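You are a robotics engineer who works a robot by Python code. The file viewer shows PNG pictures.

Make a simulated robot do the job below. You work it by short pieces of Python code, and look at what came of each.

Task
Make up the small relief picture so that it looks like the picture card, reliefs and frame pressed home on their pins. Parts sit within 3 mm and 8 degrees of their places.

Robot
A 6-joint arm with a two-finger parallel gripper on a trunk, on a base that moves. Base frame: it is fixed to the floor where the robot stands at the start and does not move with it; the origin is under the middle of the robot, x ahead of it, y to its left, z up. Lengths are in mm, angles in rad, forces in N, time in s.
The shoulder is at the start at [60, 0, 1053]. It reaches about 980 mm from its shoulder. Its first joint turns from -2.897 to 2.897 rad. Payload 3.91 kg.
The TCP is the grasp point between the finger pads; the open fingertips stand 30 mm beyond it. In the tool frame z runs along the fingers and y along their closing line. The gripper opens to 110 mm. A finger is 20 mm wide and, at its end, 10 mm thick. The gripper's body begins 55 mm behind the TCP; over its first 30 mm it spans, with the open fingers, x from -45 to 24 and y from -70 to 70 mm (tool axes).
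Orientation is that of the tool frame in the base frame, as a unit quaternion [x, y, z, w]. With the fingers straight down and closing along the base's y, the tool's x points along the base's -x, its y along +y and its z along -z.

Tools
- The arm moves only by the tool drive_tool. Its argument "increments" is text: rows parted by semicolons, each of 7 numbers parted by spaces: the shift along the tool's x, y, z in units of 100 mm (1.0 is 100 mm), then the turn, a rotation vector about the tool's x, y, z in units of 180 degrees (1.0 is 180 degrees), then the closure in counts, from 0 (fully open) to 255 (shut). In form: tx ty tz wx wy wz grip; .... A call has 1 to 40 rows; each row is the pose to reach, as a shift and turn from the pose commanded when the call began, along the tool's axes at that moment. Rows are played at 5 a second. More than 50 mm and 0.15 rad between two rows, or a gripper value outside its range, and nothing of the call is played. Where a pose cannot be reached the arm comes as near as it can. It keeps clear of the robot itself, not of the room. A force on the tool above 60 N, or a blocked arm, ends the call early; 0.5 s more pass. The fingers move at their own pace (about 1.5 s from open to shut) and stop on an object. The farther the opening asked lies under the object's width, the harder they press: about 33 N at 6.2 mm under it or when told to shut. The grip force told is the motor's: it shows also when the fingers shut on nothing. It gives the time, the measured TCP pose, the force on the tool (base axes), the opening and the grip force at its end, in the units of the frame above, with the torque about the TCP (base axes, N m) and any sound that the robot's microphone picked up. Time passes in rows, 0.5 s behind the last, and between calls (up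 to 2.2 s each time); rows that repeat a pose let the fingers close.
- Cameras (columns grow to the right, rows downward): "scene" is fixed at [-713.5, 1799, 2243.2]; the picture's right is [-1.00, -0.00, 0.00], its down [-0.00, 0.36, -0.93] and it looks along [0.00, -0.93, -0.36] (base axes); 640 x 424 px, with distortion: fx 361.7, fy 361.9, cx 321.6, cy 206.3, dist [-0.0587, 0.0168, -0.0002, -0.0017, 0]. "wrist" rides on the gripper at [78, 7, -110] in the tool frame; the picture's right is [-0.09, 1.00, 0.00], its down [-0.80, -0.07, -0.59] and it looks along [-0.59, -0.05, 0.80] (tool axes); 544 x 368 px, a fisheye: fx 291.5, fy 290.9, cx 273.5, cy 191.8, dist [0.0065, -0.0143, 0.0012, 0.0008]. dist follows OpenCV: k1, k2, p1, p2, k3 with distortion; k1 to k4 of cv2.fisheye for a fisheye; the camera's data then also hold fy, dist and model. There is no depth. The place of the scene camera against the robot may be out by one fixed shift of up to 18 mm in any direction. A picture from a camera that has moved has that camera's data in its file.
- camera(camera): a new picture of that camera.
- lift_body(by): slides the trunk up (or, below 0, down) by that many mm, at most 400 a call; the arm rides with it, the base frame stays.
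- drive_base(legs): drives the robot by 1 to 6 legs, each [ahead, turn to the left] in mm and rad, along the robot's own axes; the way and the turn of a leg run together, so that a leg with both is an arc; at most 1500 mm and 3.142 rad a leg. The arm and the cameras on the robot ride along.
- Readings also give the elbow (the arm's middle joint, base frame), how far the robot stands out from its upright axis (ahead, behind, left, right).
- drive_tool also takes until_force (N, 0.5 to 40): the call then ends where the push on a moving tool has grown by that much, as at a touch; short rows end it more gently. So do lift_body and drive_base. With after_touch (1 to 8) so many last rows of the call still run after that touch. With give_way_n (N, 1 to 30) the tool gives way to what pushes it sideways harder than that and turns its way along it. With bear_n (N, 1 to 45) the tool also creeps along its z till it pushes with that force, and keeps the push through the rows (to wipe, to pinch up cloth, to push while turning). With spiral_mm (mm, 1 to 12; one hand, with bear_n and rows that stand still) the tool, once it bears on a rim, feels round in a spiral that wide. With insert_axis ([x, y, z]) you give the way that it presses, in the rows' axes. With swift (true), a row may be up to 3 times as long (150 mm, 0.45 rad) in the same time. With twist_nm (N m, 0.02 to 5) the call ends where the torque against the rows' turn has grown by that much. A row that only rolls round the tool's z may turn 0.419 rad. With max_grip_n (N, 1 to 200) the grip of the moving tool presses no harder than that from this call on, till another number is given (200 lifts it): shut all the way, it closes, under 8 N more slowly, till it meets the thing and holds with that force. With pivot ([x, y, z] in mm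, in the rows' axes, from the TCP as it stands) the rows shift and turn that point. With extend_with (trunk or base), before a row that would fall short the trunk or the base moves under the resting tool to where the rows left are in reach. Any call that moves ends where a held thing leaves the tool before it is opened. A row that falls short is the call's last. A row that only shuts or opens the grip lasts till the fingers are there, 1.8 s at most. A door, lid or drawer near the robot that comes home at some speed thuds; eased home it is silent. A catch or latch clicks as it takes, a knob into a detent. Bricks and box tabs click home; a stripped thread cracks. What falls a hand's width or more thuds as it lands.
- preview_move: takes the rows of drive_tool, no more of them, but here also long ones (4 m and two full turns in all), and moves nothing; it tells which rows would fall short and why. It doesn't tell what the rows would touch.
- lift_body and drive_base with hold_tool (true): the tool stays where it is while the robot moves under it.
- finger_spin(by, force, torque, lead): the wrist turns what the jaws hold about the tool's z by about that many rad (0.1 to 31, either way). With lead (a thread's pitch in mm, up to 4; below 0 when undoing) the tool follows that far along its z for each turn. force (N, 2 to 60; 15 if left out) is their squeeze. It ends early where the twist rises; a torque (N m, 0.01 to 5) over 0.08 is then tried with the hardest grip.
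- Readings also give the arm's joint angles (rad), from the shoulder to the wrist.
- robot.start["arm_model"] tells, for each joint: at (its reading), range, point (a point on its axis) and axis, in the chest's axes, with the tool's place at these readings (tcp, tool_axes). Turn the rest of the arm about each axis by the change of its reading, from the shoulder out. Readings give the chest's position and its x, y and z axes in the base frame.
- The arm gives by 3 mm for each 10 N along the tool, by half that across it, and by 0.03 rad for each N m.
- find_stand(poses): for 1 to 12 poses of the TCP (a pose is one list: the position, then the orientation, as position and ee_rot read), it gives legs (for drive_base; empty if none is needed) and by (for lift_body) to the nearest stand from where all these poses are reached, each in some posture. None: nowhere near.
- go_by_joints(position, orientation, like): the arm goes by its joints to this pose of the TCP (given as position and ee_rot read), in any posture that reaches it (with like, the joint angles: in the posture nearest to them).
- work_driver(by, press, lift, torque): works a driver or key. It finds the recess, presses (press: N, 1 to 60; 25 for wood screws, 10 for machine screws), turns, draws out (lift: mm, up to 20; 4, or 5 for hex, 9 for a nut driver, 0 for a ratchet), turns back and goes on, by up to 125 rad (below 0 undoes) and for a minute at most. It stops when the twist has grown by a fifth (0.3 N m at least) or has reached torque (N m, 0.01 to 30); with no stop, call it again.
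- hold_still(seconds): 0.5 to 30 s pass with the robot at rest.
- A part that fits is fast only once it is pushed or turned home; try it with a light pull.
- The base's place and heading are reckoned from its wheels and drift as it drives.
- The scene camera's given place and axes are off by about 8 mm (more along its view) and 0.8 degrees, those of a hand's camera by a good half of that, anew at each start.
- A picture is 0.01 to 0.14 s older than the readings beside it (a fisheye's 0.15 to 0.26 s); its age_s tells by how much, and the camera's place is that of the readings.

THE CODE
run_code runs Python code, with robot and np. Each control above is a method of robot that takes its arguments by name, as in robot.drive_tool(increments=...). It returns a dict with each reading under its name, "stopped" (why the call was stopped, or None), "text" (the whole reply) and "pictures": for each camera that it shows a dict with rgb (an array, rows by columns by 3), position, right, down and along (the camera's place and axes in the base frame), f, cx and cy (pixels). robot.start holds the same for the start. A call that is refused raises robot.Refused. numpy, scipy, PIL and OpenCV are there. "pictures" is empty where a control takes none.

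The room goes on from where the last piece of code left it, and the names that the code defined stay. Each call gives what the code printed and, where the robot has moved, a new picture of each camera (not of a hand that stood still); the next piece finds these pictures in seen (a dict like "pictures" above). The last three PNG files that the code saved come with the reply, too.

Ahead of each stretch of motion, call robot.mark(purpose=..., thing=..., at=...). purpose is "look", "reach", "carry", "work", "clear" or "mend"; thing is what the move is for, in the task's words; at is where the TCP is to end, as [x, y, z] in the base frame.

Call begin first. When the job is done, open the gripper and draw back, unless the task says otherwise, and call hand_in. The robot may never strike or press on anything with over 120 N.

Request:
begin()

```text
The code runs in /workdir/runs/start0.
time: 0.0
position: [139.0, -432.2, 1105.8]
ee_rot: [-0.001, 1.0, 0.0, 0.001]
wrist_force: [0.2, -0.4, 0.0]
wrist_torque: [0.0, 0.05, -0.02]
width: 110.0
grip_force: 0.0
joint angles: [1.388, 0.136, 0.0, 1.902, 0.0, 1.101, -1.388]
elbow: [74.8, -89.6, 1448.4]
trunk travel left (down, up): [-478.0, 132.0]
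robot x, y, heading: [1.0, -1.0, -0.003]
stands out: [260.0, 260.0, 263.0, 502.0]
chest position: [0.3, 0.8, 1053.4]
chest axes: [[1.0, 0.0, 0.0], [0.0, 1.0, 0.0], [0.0, 0.0, 1.0]]
at 0 s; pictures: scene, wrist
```

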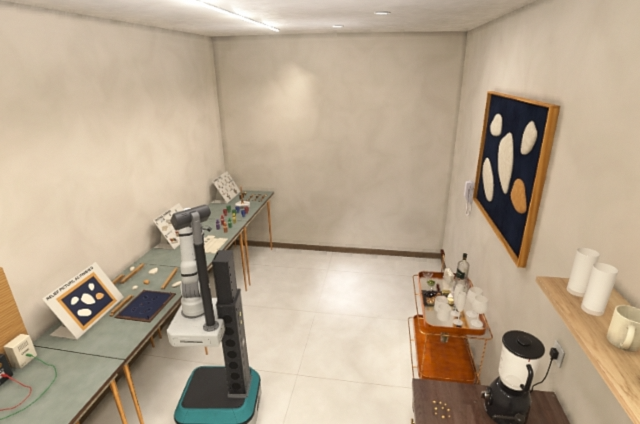

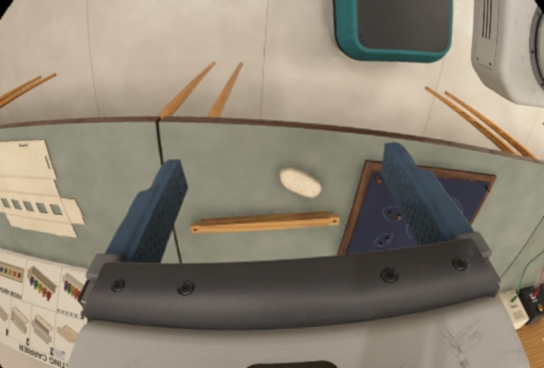

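```python
import cv2, json
from PIL import Image
s=robot.start
for k,v in s.items():
    if k!='pictures': print(k, v)
for n,p in s['pictures'].items():
    print(n,{k:v for k,v in p.items() if k!='rgb'})
sc=s['pictures']['scene']['rgb']
Image.fromarray(sc[170:424,0:300]).resize((1200,1016),Image.LANCZOS).save('sc.png')
Image.fromarray(s['pictures']['wrist']['rgb']).resize((1360,920),Image.LANCZOS).save('wr.png')
```

```text
stopped None
text time: 0.0
position: [139.0, -432.2, 1105.8]
ee_rot: [-0.001, 1.0, 0.0, 0.001]
wrist_force: [0.2, -0.4, 0.0]
wrist_torque: [0.0, 0.05, -0.02]
width: 110.0
grip_force: 0.0
joint angles: [1.388, 0.136, 0.0, 1.902, 0.0, 1.101, -1.388]
elbow: [74.8, -89.6, 1448.4]
trunk travel left (down, up): [-478.0, 132.0]
robot x, y, heading: [1.0, -1.0, -0.003]
stands out: [260.0, 260.0, 263.0, 502.0]
chest position: [0.3, 0.8, 1053.4]
chest axes: [[1.0, 0.0, 0.0], [0.0, 1.0, 0.0], [0.0, 0.0, 1.0]]
time 0.0
position [139.0, -432.2, 1105.8]
ee_rot [-0.001, 1.0, 0.0, 0.001]
wrist_force [0.2, -0.4, 0.0]
wrist_torque [0.0, 0.05, -0.02]
width 110.0
grip_force 0.0
joint angles [1.388, 0.136, 0.0, 1.902, 0.0, 1.101, -1.388]
elbow [74.8, -89.6, 1448.4]
trunk travel left (down, up) [-478.0, 132.0]
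robot x, y, heading [1.0, -1.0, -0.003]
stands out [260.0, 260.0, 263.0, 502.0]
chest position [0.3, 0.8, 1053.4]
chest axes [[1.0, 0.0, 0.0], [0.0, 1.0, 0.0], [0.0, 0.0, 1.0]]
arm_model {'at': [1.38823, 0.13683, 0.0, 1.90328, -0.00017, 1.10148, -1.38806], 'range': [[-2.86234, 2.86234], [-1.46608, 2.05949], [0.0, 0.0], [0.03491, 2.56563], [-2.86234, 2.86234], [-2.00713, 2.00713], [-3.00197, 3.00197]], 'point': [[60.0, 0.0, -159.8], [60.0, 0.0, 0.2], [63.0, -16.1, 119.0], [76.7, -90.4, 391.3], [99.0, -211.1, 371.4], [139.8, -431.8, 257.7], [139.8, -431.8, 187.7]], 'axis': [[0.0, 0.0, -1.0], [0.9834, 0.1816, 0.0], [0.0, 0.0, 0.0], [0.9834, 0.1816, 0.0], [0.162, -0.8771, -0.4522], [0.9834, 0.1817, -0.0001], [-0.0001, 0.0, -1.0]], 'slides': [False, False, False, False, False, False, False], 'tcp': [139.8, -431.8, 52.7], 'tool_axes': [[-1.0, 0.0, 0.0001], [0.0, 1.0, 0.0], [-0.0001, 0.0, -1.0]]}
scene {'position': array([-713.5, 1799. , 2243.2]), 'right': array([-1.    , -0.0029,  0.    ]), 'down': array([-0.001 ,  0.3605, -0.9328]), 'along': array([ 0.0027, -0.9328, -0.3605]), 'f': 361.7, 'cx': 321.6, 'cy': 206.3, 'fy': 361.9, 'dist': array([-0.0587,  0.0168, -0.0002, -0.0017,  0.    ]), 'model': 'radial', 'age_s': 0.115}
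wrist {'position': array([  62.5, -424.2, 1215.4]), 'right': array([8.800e-02, 9.961e-01, 5.000e-04]), 'down': array([ 0.8013, -0.071 ,  0.594 ]), 'along': array([ 0.5918, -0.0518, -0.8044]), 'f': 291.5, 'cx': 273.5, 'cy': 191.8, 'fy': 290.9, 'dist': array([ 0.0065, -0.0143,  0.0012,  0.0008]), 'model': 'fisheye', 'age_s': 0.183}
at 0 s; pictures: sc.png, wr.png
```

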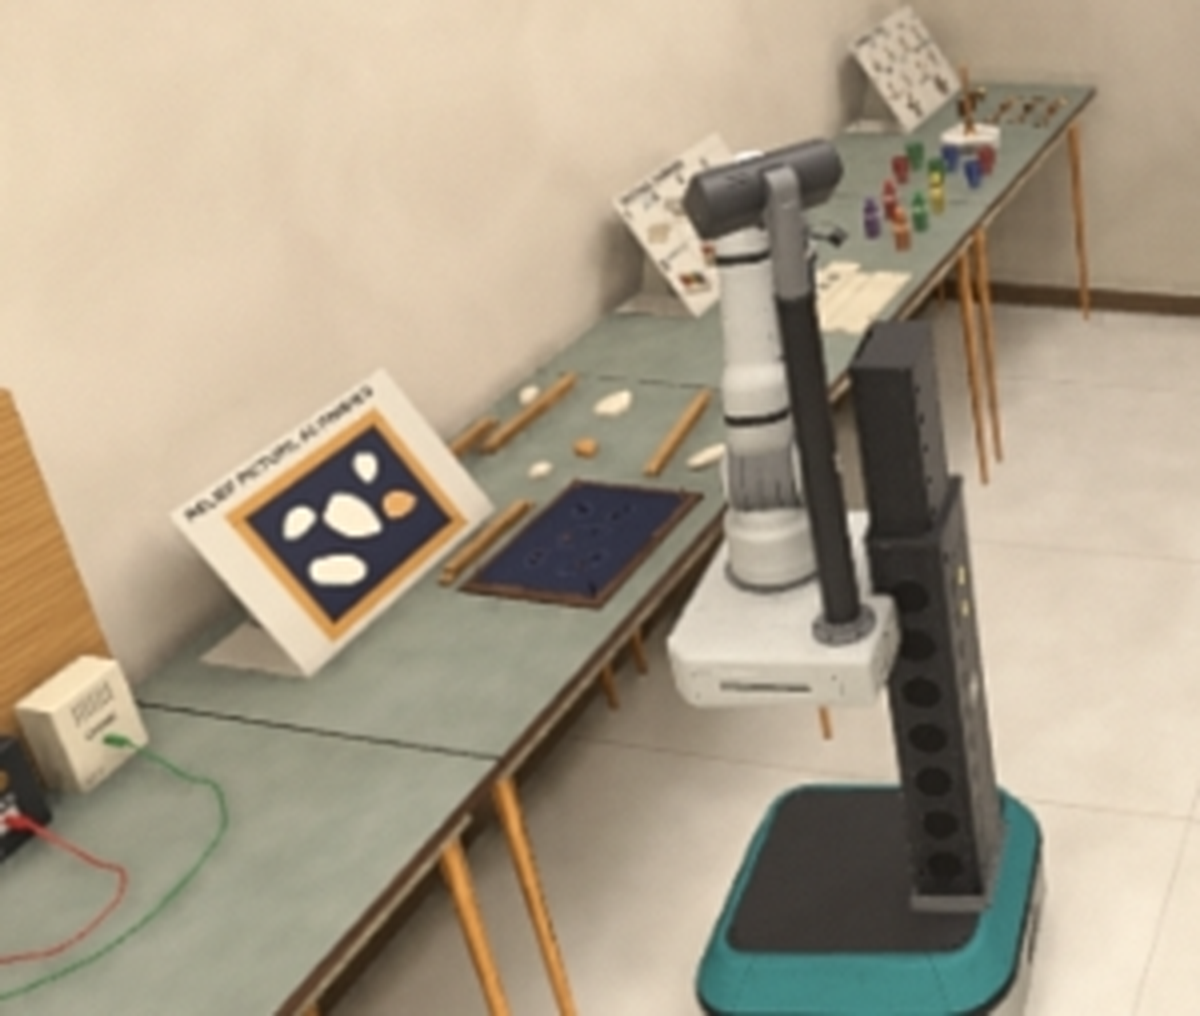

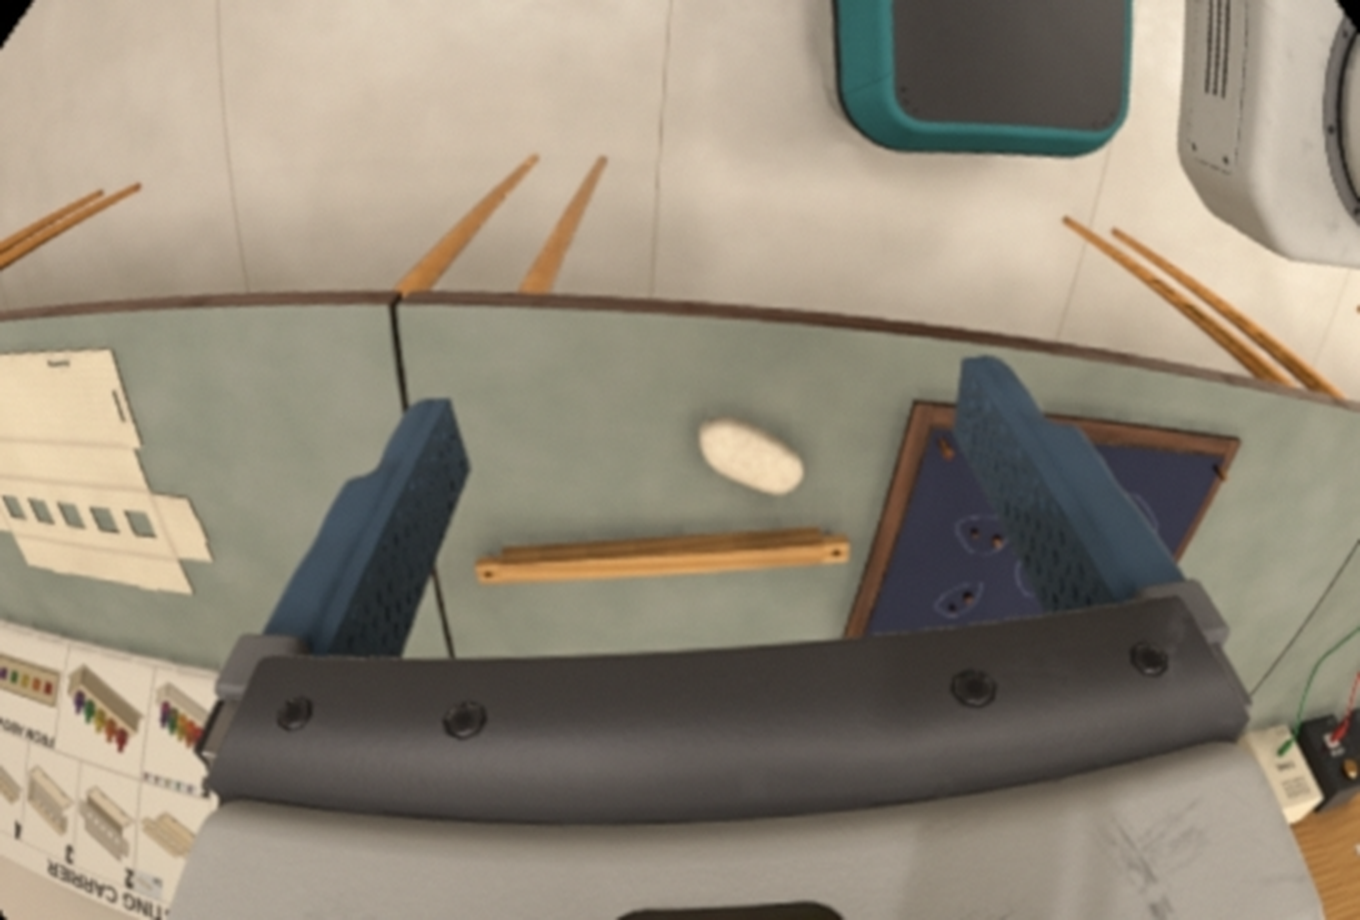

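```python
from scipy.spatial.transform import Rotation as Rot
from scipy.optimize import least_squares
np.set_printoptions(precision=3,suppress=True,linewidth=150)
def KD(p):
    return np.array([[p['f'],0,p['cx']],[0,p['fy'],p['cy']],[0,0,1.]]), np.array(p['dist'],float)
def camR(p):
    M=np.array([p['right'],p['down'],p['along']],float).T
    u,_,vt=np.linalg.svd(M); return u@vt
def ray_c(p,uv):
    K,D=KD(p); uv=np.array(uv,float).reshape(-1,1,2)
    if p['model']=='fisheye':
        xy=(uv.reshape(-1,2)-[K[0,2],K[1,2]])/[K[0,0],K[1,1]]
        td=np.linalg.norm(xy,axis=1); t=td.copy()
        for i in range(12):
            f=t*(1+D[0]*t**2+D[1]*t**4+D[2]*t**6+D[3]*t**8)-td
            t-=f/(1+3*D[0]*t**2+5*D[1]*t**4+7*D[2]*t**6+9*D[3]*t**8)
        return np.c_[xy/np.maximum(td,1e-9)[:,None]*np.sin(t)[:,None],np.cos(t)]
    xy=cv2.undistortPoints(uv,K,D).reshape(-1,2)
    d=np.c_[xy,np.ones(len(xy))]; return d/np.linalg.norm(d,axis=1)[:,None]
def rays(p,uv): return ray_c(p,uv)@camR(p).T
def proj(p,P):
    K,D=KD(p); P=np.array(P,float).reshape(-1,3)
    c=(P-np.array(p['position']))@camR(p)
    if p['model']=='fisheye':
        r=np.hypot(c[:,0],c[:,1]); t=np.arctan2(r,c[:,2])
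        td=t*(1+D[0]*t**2+D[1]*t**4+D[2]*t**6+D[3]*t**8)
        xy=c[:,:2]/np.maximum(r,1e-9)[:,None]*td[:,None]
        return xy*[K[0,0],K[1,1]]+[K[0,2],K[1,2]]
    return cv2.projectPoints(c.reshape(-1,1,3),np.zeros(3),np.zeros(3),K,D)[0].reshape(-1,2)
def onz(p,uv,z):
    d=rays(p,uv); o=np.array(p['position'],float)
    return o+d*((z-o[2])/d[:,2])[:,None]
def tri(obs):
    A=np.zeros((3,3));b=np.zeros(3)
    for p,uv in obs:
        d=rays(p,uv)[0];M=np.eye(3)-np.outer(d,d);A+=M;b+=M@np.array(p['position'],float)
    X=np.linalg.solve(A,b)
    return X,[np.round(proj(p,X)[0]-uv,1) for p,uv in obs]
S0=s['pictures']['scene'];W0=s['pictures']['wrist']
def scp(x,y): return ((x+.5)/4-.5,170+(y+.5)/4-.5)
def wrp(x,y): return ((x+.5)/2.5-.5,(y+.5)/2.5-.5)
print(tri([(S0,scp(709,456)),(W0,wrp(751,456))]))
print(tri([(S0,scp(703,494)),(W0,wrp(916,402))]))
print(tri([(S0,scp(600,606)),(W0,wrp(1240,438))]))
print(tri([(S0,scp(652,472)),(W0,wrp(848,549))]))
print(tri([(S0,scp(706,392)),(W0,wrp(478,571))]))
```

```text
(array([ 341.972, -403.469,  798.463]), [array([-1.1, -0.6]), array([-0.4, -4.9])])
(array([ 309.424, -288.643,  795.787]), [array([-1. , -0.5]), array([-0.5, -4.5])])
(array([354.981,  15.011, 800.288]), [array([-1.2, -0.6]), array([-0.3, -3.9])])
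(array([ 417.334, -334.184,  813.369]), [array([-1.4, -1. ]), array([-0.1, -6.4])])
(array([ 427.67 , -619.283,  804.385]), [array([-0.9, -0.8]), array([ 0.2, -4.7])])
at 0 s; pictures: none, as the robot has not moved
```

```python
for n,q in dict(oval=(709,456),big=(613,403),orange=(585,447),small=(540,469),far=(528,394),s1a=(652,472),s1b=(706,392),s2a=(489,447),s2b=(573,376),s3b=(490,424),s3a=(455,447),s4a=(444,580),s4b=(527,504),b1=(703,494),b2=(600,606),b3=(460,588),b4=(575,481),cardL=(308,676),cardR=(495,510),te1=(500,765),te2=(140,705),te3=(530,372)).items():
    print(n,onz(S0,scp(*q),800)[0])
def topdown(p,x0,x1,y0,y1,z,sc=2,interp=cv2.INTER_CUBIC):
    # picture: up = +x, left = +y
    xs=np.arange(x1,x0,-1/sc); ys=np.arange(y1,y0,-1/sc)
    X,Y=np.meshgrid(xs,ys,indexing='ij')
    uv=proj(p,np.c_[X.ravel(),Y.ravel(),np.full(X.size,z)]).astype(np.float32).reshape(X.shape+(2,))
    return cv2.remap(np.ascontiguousarray(p['rgb']),uv[...,0],uv[...,1],interp)
ims=[robot.camera(camera='scene')['pictures']['scene']['rgb'].astype(float) for i in range(6)]
Sm=dict(S0);Sm['rgb']=np.mean(ims,0).astype(np.uint8)
Image.fromarray(topdown(Sm,250,1050,-750,450,800,1)).save('top.png')
Image.fromarray(Sm['rgb'][255:345,35:135]).resize((1000,900),Image.BICUBIC).save('card.png')
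```

```text
oval [ 330.341 -393.858  800.   ]
big [ 583.795 -571.327  800.   ]
orange [ 568.719 -418.592  800.   ]
small [ 617.461 -346.616  800.   ]
far [ 765.366 -601.226  800.   ]
s1a [ 412.848 -341.559  800.   ]
s1b [ 419.301 -614.955  800.   ]
s2a [ 745.875 -414.773  800.   ]
s2b [ 708.692 -671.322  800.   ]
s3b [ 784.3  -492.19  800.  ]
s3a [ 808.855 -413.344  800.   ]
s4a [621.675 -35.409 800.   ]
s4b [ 588.974 -241.271  800.   ]
b1 [ 296.993 -276.976  800.   ]
b2 [345.119  20.55  800.   ]
b3 [585.569 -16.579 800.   ]
b4 [ 537.521 -311.146  800.   ]
cardL [702.358 186.087 800.   ]
cardR [ 635.5   -222.765  800.   ]
te1 [336.308 346.633 800.   ]
te2 [905.658 251.39  800.   ]
te3 [ 803.007 -685.357  800.   ]
at 0 s; pictures: top.png, card.png
```

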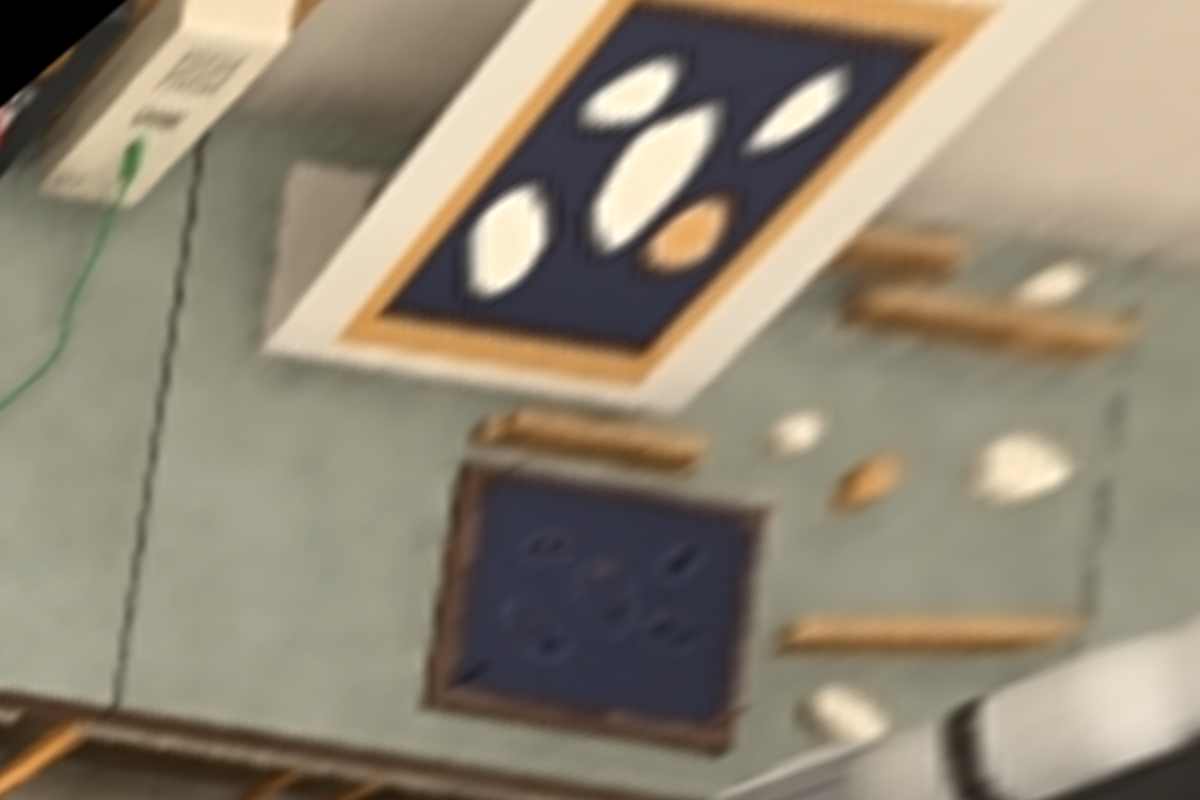

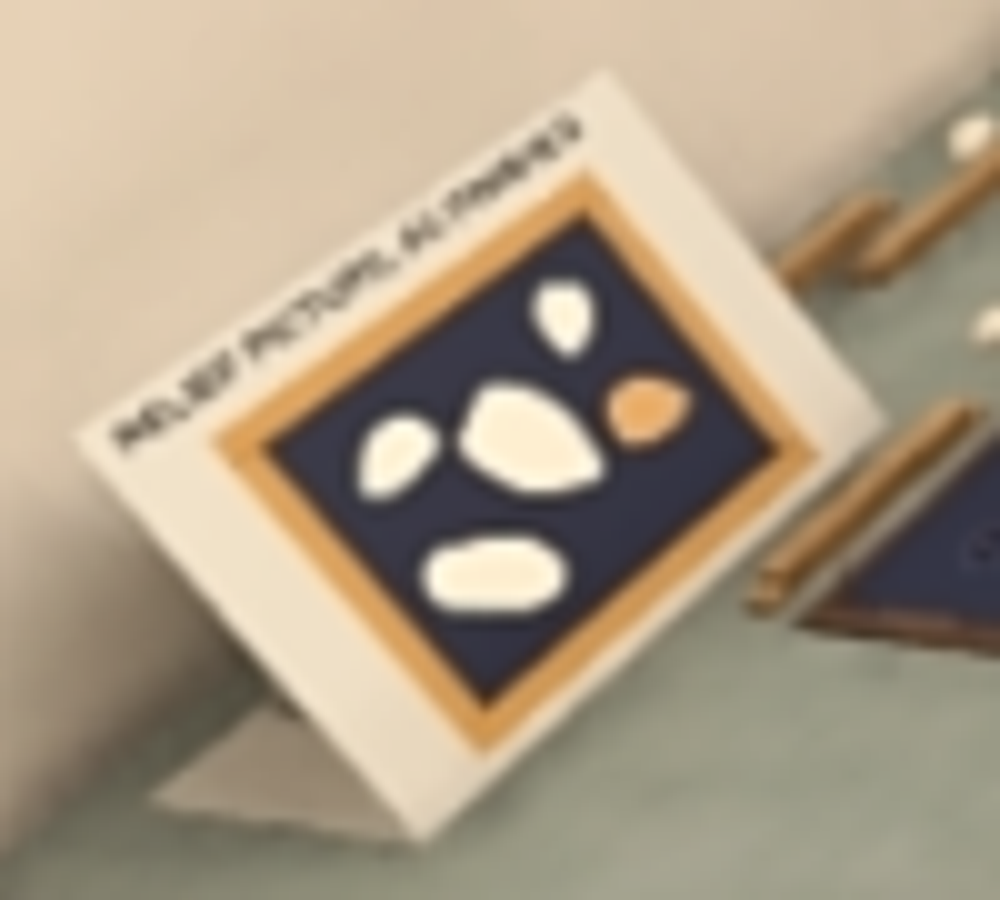

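```python
for q in [(5,318),(200,302),(400,298),(700,308),(1000,340),(1340,402)]:
    print('edge',onz(W0,wrp(*q),795)[0])
for q in [(535,157),(603,159),(1066,218),(1115,231)]:
    print('foot',onz(W0,wrp(*q),0)[0])
for q in [(838,100),(900,153),(1070,155),(1130,100)]:
    print('base',onz(W0,wrp(*q),250)[0])
# chest corners
print(tri([(S0,scp(728,530)),(W0,wrp(1290,245))]))
for z in (780,800,850,890): print(z,onz(S0,[scp(668,650),scp(885,655),scp(690,705)],z), onz(W0,[wrp(1182,165),wrp(1290,258),wrp(1358,262)],z))
q=[0,1,0,0]
poses=[[765,-601,825]+q,[810,-390,825]+q,[727,-543,825]+q,[605,-138,825]+q,[465,0,835]+q,[325,-130,835]+q,[335,-400,825]+q,[765,-601,930]+q,[810,-390,930]+q]
r=robot.find_stand(poses=poses);print(r['text'])
```

```text
edge [  146.472 -1019.458   795.   ]
edge [ 183.969 -780.738  795.   ]
edge [ 209.914 -620.969  795.   ]
edge [ 240.056 -430.012  795.   ]
edge [ 273.521 -229.733  795.   ]
edge [335.933 153.276 795.   ]
foot [ 268.326 -691.08     0.   ]
foot [ 287.195 -578.379    0.   ]
foot [420.398 248.771   0.   ]
foot [441.72  363.244   0.   ]
base [ 182.397 -235.807  250.   ]
base [ 256.326 -152.194  250.   ]
base [250.155 106.945 250.   ]
base [157.887 203.632 250.   ]
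(array([166.235, -67.872, 879.016]), [array([-0.1, -0. ]), array([-0. , -0.2])])
780 [[ 213.242   93.46   780.   ]
 [-113.806   97.786  780.   ]
 [ 136.375  206.916  780.   ]] [[146.152 -90.997 780.   ]
 [208.156  40.696 780.   ]
 [203.915 135.835 780.   ]]
800 [[ 200.575  116.773  800.   ]
 [-122.003  121.039  800.   ]
 [ 124.758  228.678  800.   ]] [[ 142.31  -106.302  800.   ]
 [ 201.465   19.341  800.   ]
 [ 197.419  110.11   800.   ]]
850 [[ 168.907  175.054  850.   ]
 [-142.496  179.173  850.   ]
 [  95.716  283.082  850.   ]] [[ 132.704 -144.566  850.   ]
 [ 184.739  -34.046  850.   ]
 [ 181.18    45.797  850.   ]]
890 [[ 143.572  221.679  890.   ]
 [-158.89   225.679  890.   ]
 [  72.483  326.605  890.   ]] [[ 125.018 -175.177  890.   ]
 [ 171.357  -76.756  890.   ]
 [ 168.188   -5.653  890.   ]]
legs: [[0.0, -0.644], [375.0, 0.0], [0.0, 0.644]]
by: -300.0
at 0 s; pictures: scene, wrist
```

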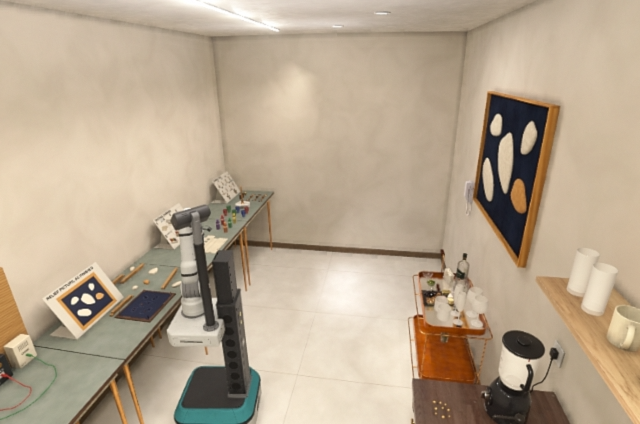

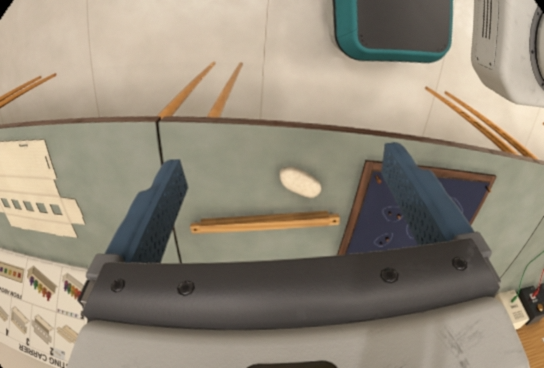

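```python
print('scene frame noise',np.abs(ims[0]-ims[1]).mean())
R0=np.diag([-1.,1,-1])
def Ryaw(deg): return Rot.from_euler('z',deg,degrees=True).as_matrix()@R0
def yaw_of(R): return np.degrees(np.arctan2(-R[1,0],-R[0,0]))
class St: pass
st=St(); st.p=np.array([139.8,-431.8,1105.8]); st.R=Ryaw(0); st.yaw=0.; st.g=0; st.last=s
LOG=[]; V={'start':dict(W0,rd=s)}
def counts(w): return int(round(np.clip((110-w)/110*255,0,255)))
def rows_txt(P,Rs,G):
    out=[]
    for p,R,g in zip(P,Rs,G):
        t=st.R.T@(np.array(p)-st.p)/100; w=Rot.from_matrix(st.R.T@R).as_rotvec()/np.pi
        out.append(' '.join('%.5f'%v for v in np.r_[t,w])+' %d'%g)
    return '; '.join(out)
def plan(wps,v=42,w=7.8,blend=40,acc=3):
    # wps: [x,y,z,yaw,(grip counts)], corners rounded, eased at both ends
    Q=[np.r_[st.p,st.yaw,st.g]]
    for q in wps: Q.append(np.r_[q[:4],q[4] if len(q)>4 else Q[-1][4]].astype(float))
    pts=[Q[0]]
    for i in range(1,len(Q)-1):
        a,b,c=Q[i-1],Q[i],Q[i+1]
        fa=min(.5,blend/max(np.linalg.norm((b-a)[:3]),1e-6)); fc=min(.5,blend/max(np.linalg.norm((c-b)[:3]),1e-6))
        A=b+(a-b)*fa; C=b+(c-b)*fc
        for t in np.linspace(0,1,20): pts.append((1-t)**2*A+2*t*(1-t)*b+t*t*C)
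    pts.append(Q[-1]); pts=np.array(pts); d=np.diff(pts,axis=0)
    c=np.r_[0,np.cumsum(np.maximum(np.linalg.norm(d[:,:3],axis=1)/v,np.abs(d[:,3])/w)+1e-9)]
    n=2
    while True:
        k=np.arange(n)+.5; sp=np.minimum(1,np.minimum(k,n-k)/acc)
        if sp.sum()>=c[-1]: break
        n+=1
    u=np.cumsum(sp)/sp.sum()*c[-1]
    return np.array([np.interp(u,c,pts[:,j]) for j in range(5)]).T
def show(r):
    R=Rot.from_quat(r['ee_rot']).as_matrix()
    print('t',r['time'],'pos',r['position'],'yaw %.2f'%yaw_of(R),'zax',R[:,2],'F',r['wrist_force'],'T',r['wrist_torque'],'w',r['width'],'gf',r['grip_force'],'stop',r['stopped'])
    known={'stopped','text','pictures','time','position','ee_rot','wrist_force','wrist_torque','width','grip_force','elbow','stands out','chest axes','robot x, y, heading','trunk travel left (down, up)'}
    print('   ',{k:v for k,v in r.items() if k not in known})
def play(T,**kw):
    for i in range(0,len(T),40):
        t=T[i:i+40]
        r=robot.drive_tool(increments=rows_txt(t[:,:3],[Ryaw(y) for y in t[:,3]],np.round(t[:,4])),**kw)
        st.p=t[-1,:3].copy(); st.yaw=t[-1,3]; st.R=Ryaw(st.yaw); st.g=int(round(t[-1,4])); st.last=r
        LOG.append((st.p.copy(),st.yaw,r)); show(r)
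        if r['stopped']: print('STOPPED: commanded pose unknown'); break
    return r
def go(wps,v=42,w=7.8,blend=40,acc=3,**kw): return play(plan(wps,v,w,blend,acc),**kw)
def snap(name,n=4):
    ps=[robot.camera(camera='wrist')['pictures']['wrist'] for i in range(n)]
    p=dict(ps[-1]); p['rgb']=np.mean([q['rgb'] for q in ps],0).round().astype(np.uint8); p['rd']=st.last; p['cmd']=(st.p.copy(),st.yaw)
    V[name]=p; return p
def big(p,fn,k=2.5,box=None):
    im=p['rgb'] if box is None else p['rgb'][box[1]:box[3],box[0]:box[2]]
    Image.fromarray(im).resize((int(im.shape[1]*k),int(im.shape[0]*k)),Image.BICUBIC).save(fn)
T=plan([[425,-140,935,-9]])
print(robot.preview_move(increments=rows_txt(T[:,:3],[Ryaw(y) for y in T[:,3]],T[:,4]))['text'])
robot.mark(purpose='look',thing='picture board with its pins',at=[425,-140,935])
r=play(T)
p=snap('b1'); print({k:v for k,v in p.items() if k not in('rgb','rd')}); print(r['pictures']['wrist']['position'] if 'wrist' in r['pictures'] else None)
big(p,'a.png'); Image.fromarray(topdown(p,270,660,-360,60,805,3)).save('top.png')
```

```text
scene frame noise 0.8120111045597485
every row is in reach
t 3.2 pos [423.9, -140.0, 934.3] yaw -8.72 zax [-0.002 -0.004 -1.   ] F [-0.2, -0.2, -0.6] T [0.03, -0.02, 0.01] w 110.0 gf 0.2 stop None
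    {'joint angles': [0.365, 0.291, 0.0, 2.253, -0.007, 0.597, -0.208], "joints allow a turn about the tool's z of": [3.142, -2.793], 'chest position': [0.3, 0.9, 1053.4]}
{'position': array([ 349.1, -121.5, 1045. ]), 'right': array([ 0.238,  0.971, -0.005]), 'down': array([ 0.781, -0.189,  0.595]), 'along': array([ 0.577, -0.145, -0.804]), 'f': 291.5, 'cx': 273.5, 'cy': 191.8, 'fy': 290.9, 'dist': array([ 0.006, -0.014,  0.001,  0.001]), 'model': 'fisheye', 'age_s': 0.167, 'cmd': (array([ 425., -140.,  935.]), np.float64(-9.0))}
None
at 3 s; pictures: scene, wrist, a.png, top.png
```

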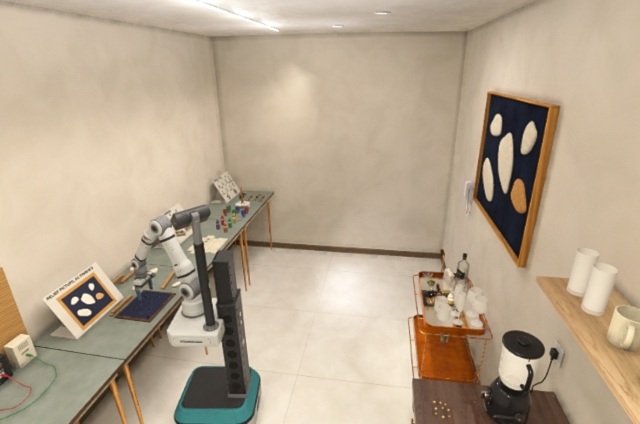

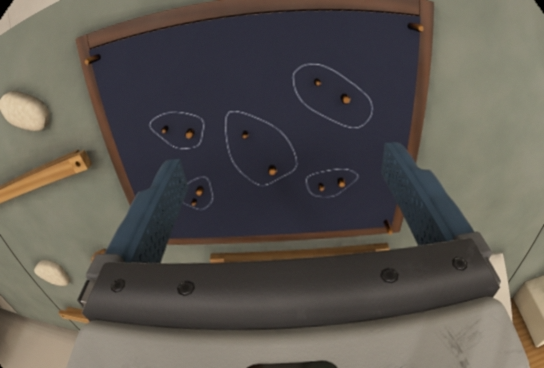

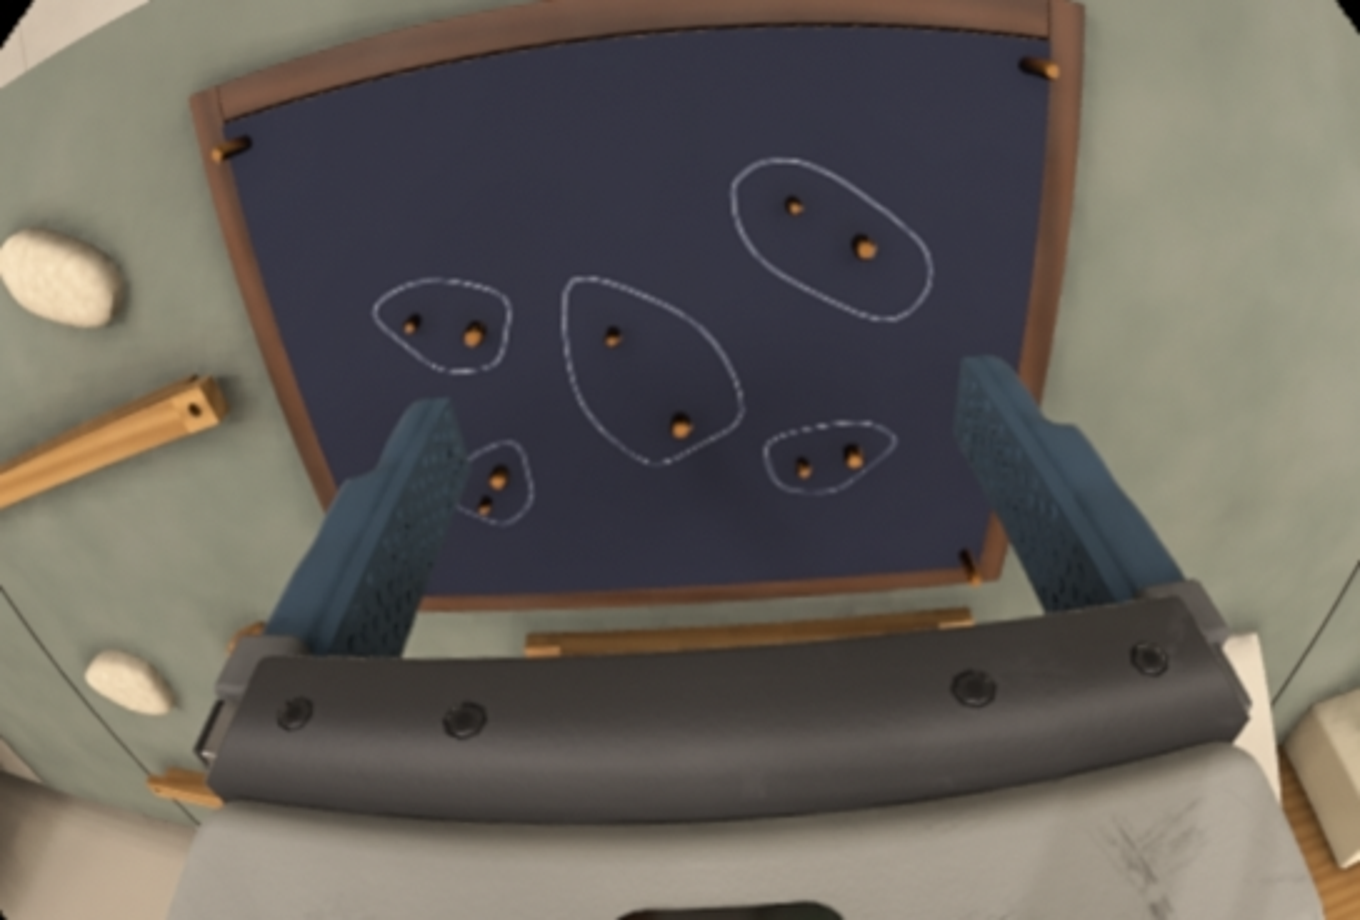

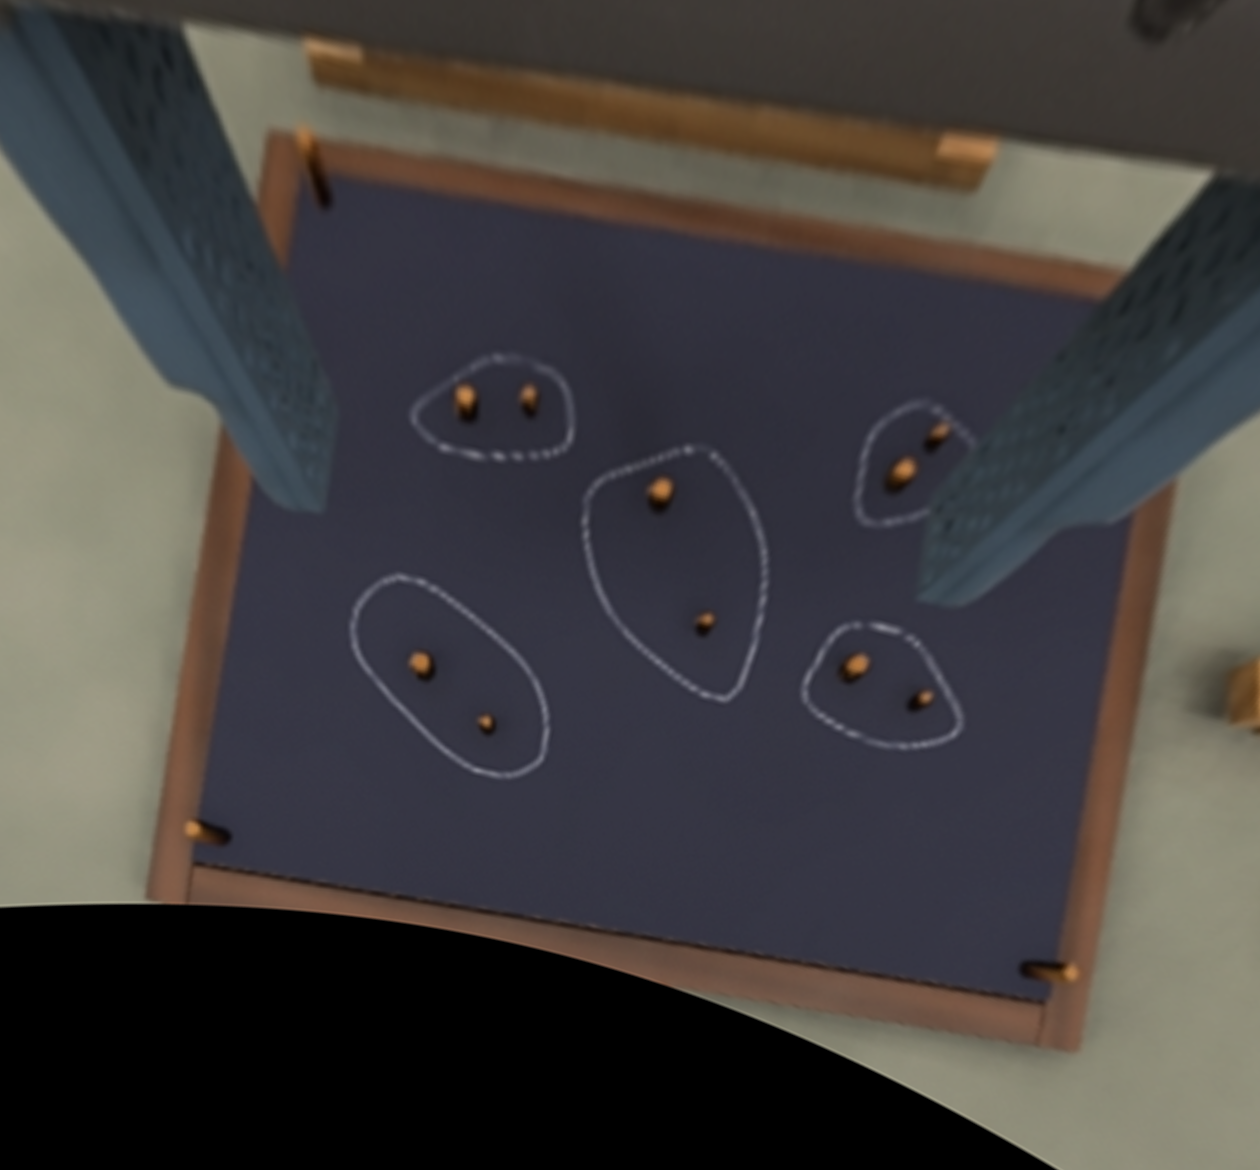

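```python
p=snap('b1',12)
def crop(p,cx,cy,h=20,k=10,gain=1.0,marks=None):
    im=np.clip(p['rgb'].astype(float)*gain,0,255).astype(np.uint8)
    x0=int(round(cx))-h;y0=int(round(cy))-h
    M=np.array([[k,0,-x0*k],[0,k,-y0*k]],float)   # crop px = (u-x0)*k
    o=cv2.warpAffine(im,M,(2*h*k,2*h*k),flags=cv2.INTER_CUBIC)
    cv2.putText(o,'%d,%d'%(x0,y0),(3,14),0,.5,(255,255,0),1)
    if marks is not None:
        for m in np.array(marks).reshape(-1,2):
            cv2.circle(o,(int(round((m[0]-x0)*k)),int(round((m[1]-y0)*k))),1,(0,255,0),-1)
    return o
def sheet(L,fn,nc=4):
    while len(L)%nc: L.append(np.zeros_like(L[0]))
    Image.fromarray(np.vstack([np.hstack(L[i:i+nc]) for i in range(0,len(L),nc)])).save(fn)
sheet([crop(p,90,52,gain=1.5),crop(p,420,18,gain=1.5),crop(p,390,225,gain=1.5),crop(p,76,163),
       crop(p,178,132,gain=1.5),crop(p,198,195,gain=1.5),crop(p,332,92,gain=1.5),crop(p,332,185,gain=1.5),
       crop(W0,376,174,gain=1.5),crop(W0,486,184,gain=1.5),crop(W0,390,226,gain=1.5),crop(W0,330,218)],'a.png')
sheet([crop(p,30,112,36,8),crop(W0,300,183,36,8),crop(p,50,272,36,8),crop(W0,215,225,36,8)],'b.png',2)
for a,b in [((191,97),(916,402)),((1084,4),(1240,438)),((196,409),(836,552)),((472,338),(999,542)),((498,482),(970,598)),((218,154),(949,453))]:
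    print(tri([(p,wrp(*a)),(W0,wrp(*b))]))
```

```text
(array([ 310.259, -292.597,  811.269]), [array([ 0.4, -1.3]), array([-0.4,  0.6])])
(array([359.753,  10.982, 807.879]), [array([ 0.8, -0.6]), array([-0.4,  0.1])])
(array([ 422.888, -345.244,  827.539]), [array([ 0.1, -0.4]), array([-0.1,  0.2])])
(array([ 429.917, -216.099,  825.895]), [array([ 0.3, -1.3]), array([-0.2,  0.5])])
(array([ 488.679, -229.749,  826.554]), [array([ 0.2, -1.2]), array([-0.1,  0.5])])
(array([ 336.681, -273.302,  834.915]), [array([ 0.4, -1.4]), array([-0.3,  0.6])])
at 3 s; pictures: a.png, b.png
```

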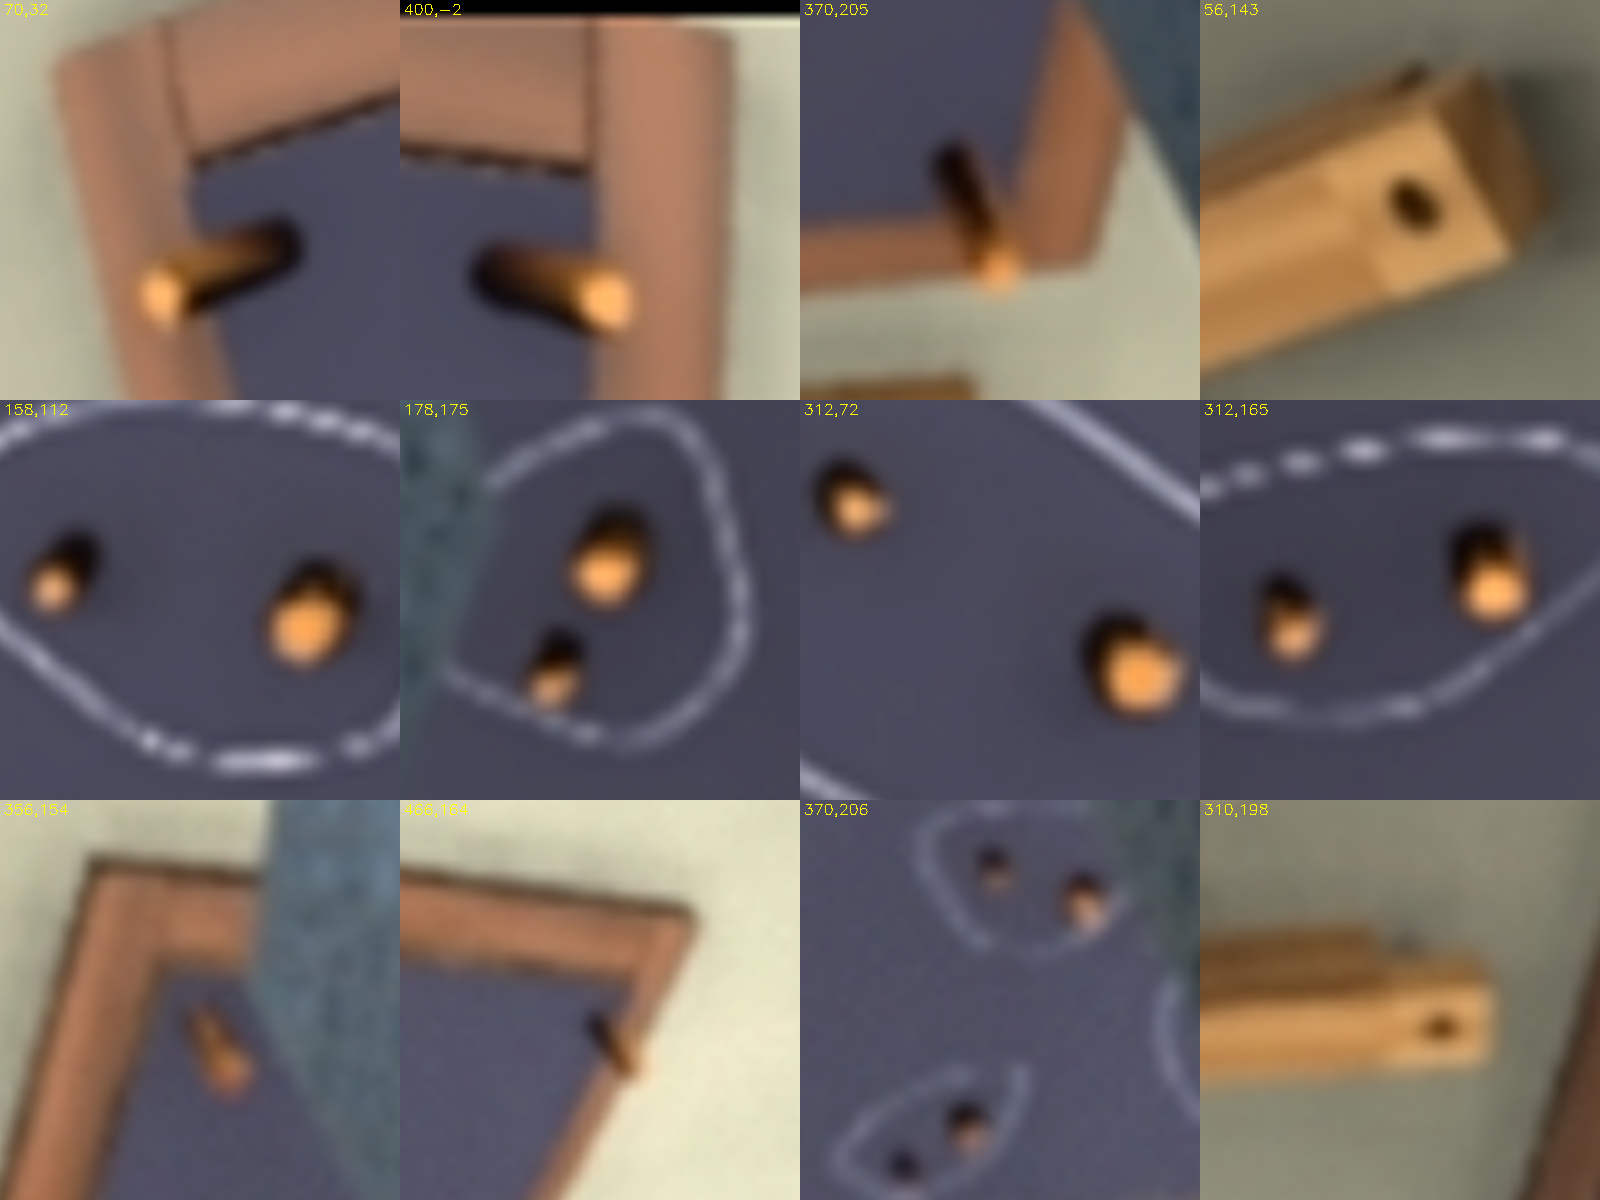

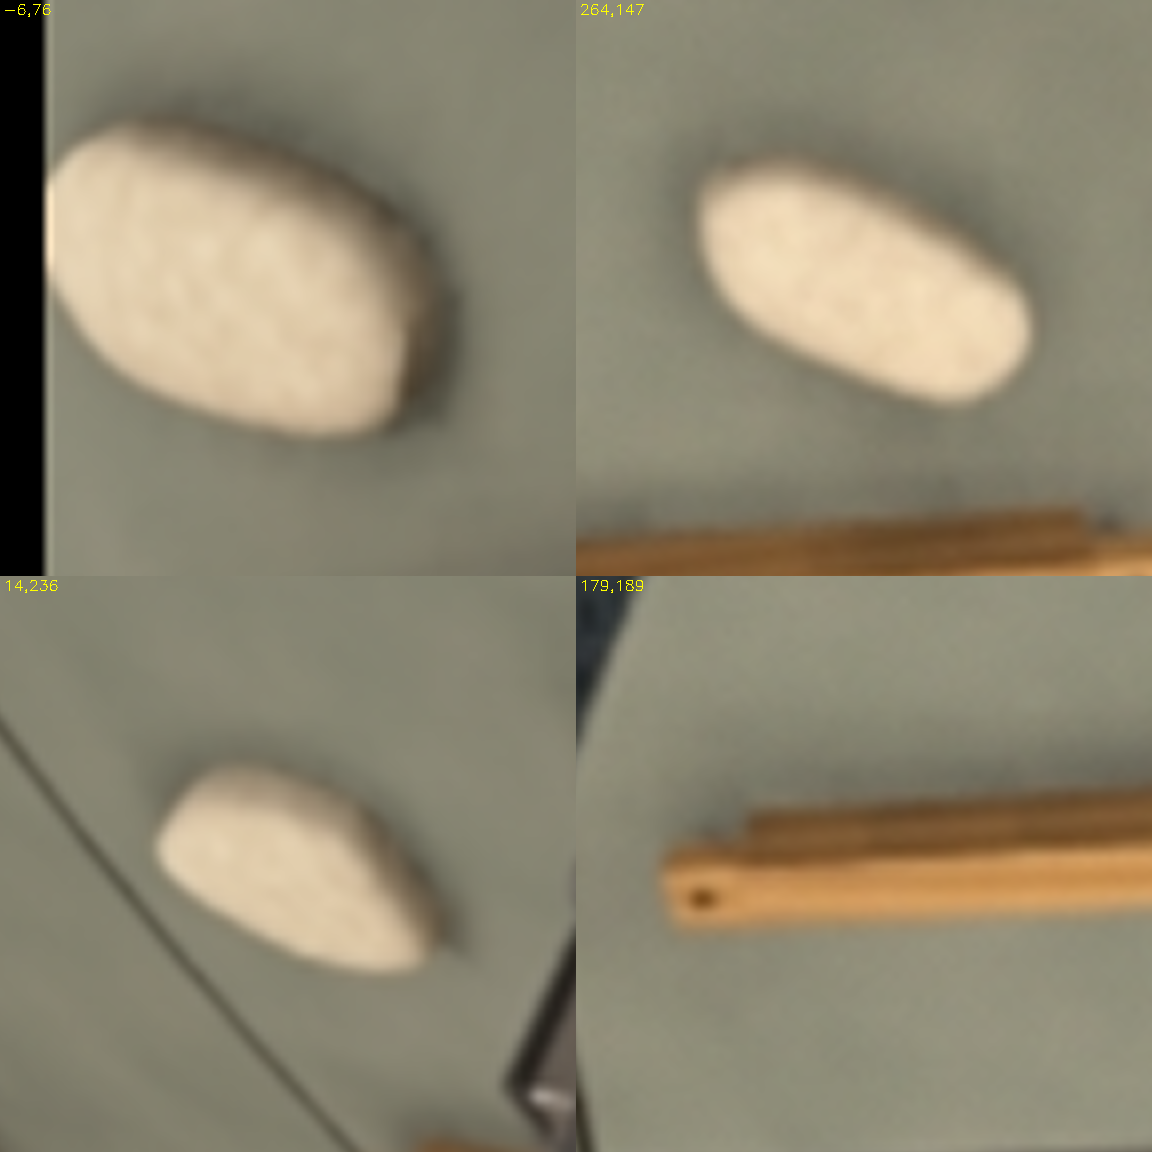

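```python
from scipy.ndimage import map_coordinates, gaussian_filter, gaussian_filter1d
p=V['b1']; ZB=816.
def samp(im,uv,order=3): return map_coordinates(im,[uv[...,1],uv[...,0]],order=order,mode='nearest')
def fb(th,N): return np.concatenate([np.ones((len(th),1))]+[np.c_[np.cos(k*th),np.sin(k*th)] for k in range(1,N+1)],1)
seeds={'oval':[(400,576),(360,600),(353,640),(400,700),(470,768),(515,775),(545,750),(545,700),(510,645),(450,597)],
'big':[(700,447),(640,463),(590,492),(586,550),(620,625),(680,680),(725,699),(748,660),(766,570),(750,495)],
'orange':[(860,624),(825,645),(804,690),(830,724),(900,746),(955,735),(961,712),(930,650),(900,631)],
'ul':[(500,356),(450,380),(413,415),(440,447),(500,457),(565,448),(572,420),(560,378)],
'ur':[(925,403),(885,420),(862,460),(857,505),(875,525),(920,513),(960,490),(978,455),(955,422)]}
def trace(p,z,poly,half=3,N=12):
    c=poly.mean(0); a=np.arctan2(*(poly-c).T[::-1]); rr=np.linalg.norm(poly-c,axis=1)
    th=np.linspace(-np.pi,np.pi,240,endpoint=False); r0=np.interp(th,a,rr,period=2*np.pi)
    im=p['rgb'].astype(float); g=gaussian_filter(im[...,0],.5)
    for it in range(2):
        dr=np.arange(-half,half+.01,.1); Rr=r0[:,None]+dr
        P=np.stack([c[0]+Rr*np.cos(th)[:,None],c[1]+Rr*np.sin(th)[:,None],np.full(Rr.shape,z)],-1)
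        uv=proj(p,P.reshape(-1,3)).reshape(Rr.shape+(2,)); I=samp(g,uv)
        ok=(samp(im[...,1]-im[...,0],uv,1).max(1)<8)
        I=I-np.percentile(I,20,axis=1)[:,None]; pk=I.max(1); Wt=np.clip(I-.4*pk[:,None],0,None)
        r=(Wt*Rr).sum(1)/Wt.sum(1); ok&=pk>12
        B=fb(th,N); reg=np.diag(np.r_[0,np.repeat(np.arange(1,N+1),2)**2*.02])
        co=np.linalg.lstsq(np.r_[B[ok],B[~ok]*.1,reg],np.r_[r[ok],r0[~ok]*.1,np.zeros(2*N+1)],rcond=None)[0]; r0=B@co; half=2.2
    return c+np.c_[r0*np.cos(th),r0*np.sin(th)],c+np.c_[r*np.cos(th),r*np.sin(th)],ok
OUTuv={};OUT={}
td=topdown(p,360,540,-270,-20,ZB,6)
for n,q in seeds.items():
    q=np.array(q,float); P=np.c_[660-q[:,1]/3,60-q[:,0]/3,np.full(len(q),805)]
    poly=onz(p,proj(p,P),ZB)[:,:2]
    o,raw,ok=trace(p,ZB,poly); OUT[n]=o; OUTuv[n]=(proj(p,np.c_[o,np.full(240,ZB)]),ok)
    print(n,ok.sum(),np.linalg.norm(o-raw,axis=1)[ok].std(),cv2.minAreaRect(o.astype(np.float32)))
    for x,y in o: cv2.circle(td,(int(round((-20-y)*6)),int(round((540-x)*6))),1,(0,255,0),-1)
Image.fromarray(td).save('a.png')
Image.fromarray(np.hstack([topdown(W0,280,400,-465,-345,815,6),topdown(p,280,400,-465,-345,806,6)])).save('b.png')
```

```text
oval 240 0.08938851590539375 ((430.405517578125, -92.12039947509766), (75.83732604980469, 37.76860809326172), 47.875244140625)
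big 233 0.1157272104099858 ((461.5538635253906, -166.3197021484375), (78.59174346923828, 54.26884460449219), 19.349084854125977)
orange 235 0.07052335177603121 ((426.0679931640625, -231.15414428710938), (49.42775344848633, 35.924591064453125), 60.12386703491211)
ul 171 0.10027624432369026 ((516.2581787109375, -104.90718078613281), (49.99734878540039, 31.421001434326172), 89.56504821777344)
ur 144 0.11717058882049129 ((498.8548278808594, -237.63690185546875), (33.27960968017578, 41.53934860229492), 20.404216766357422)
at 3 s; pictures: a.png, b.png
```

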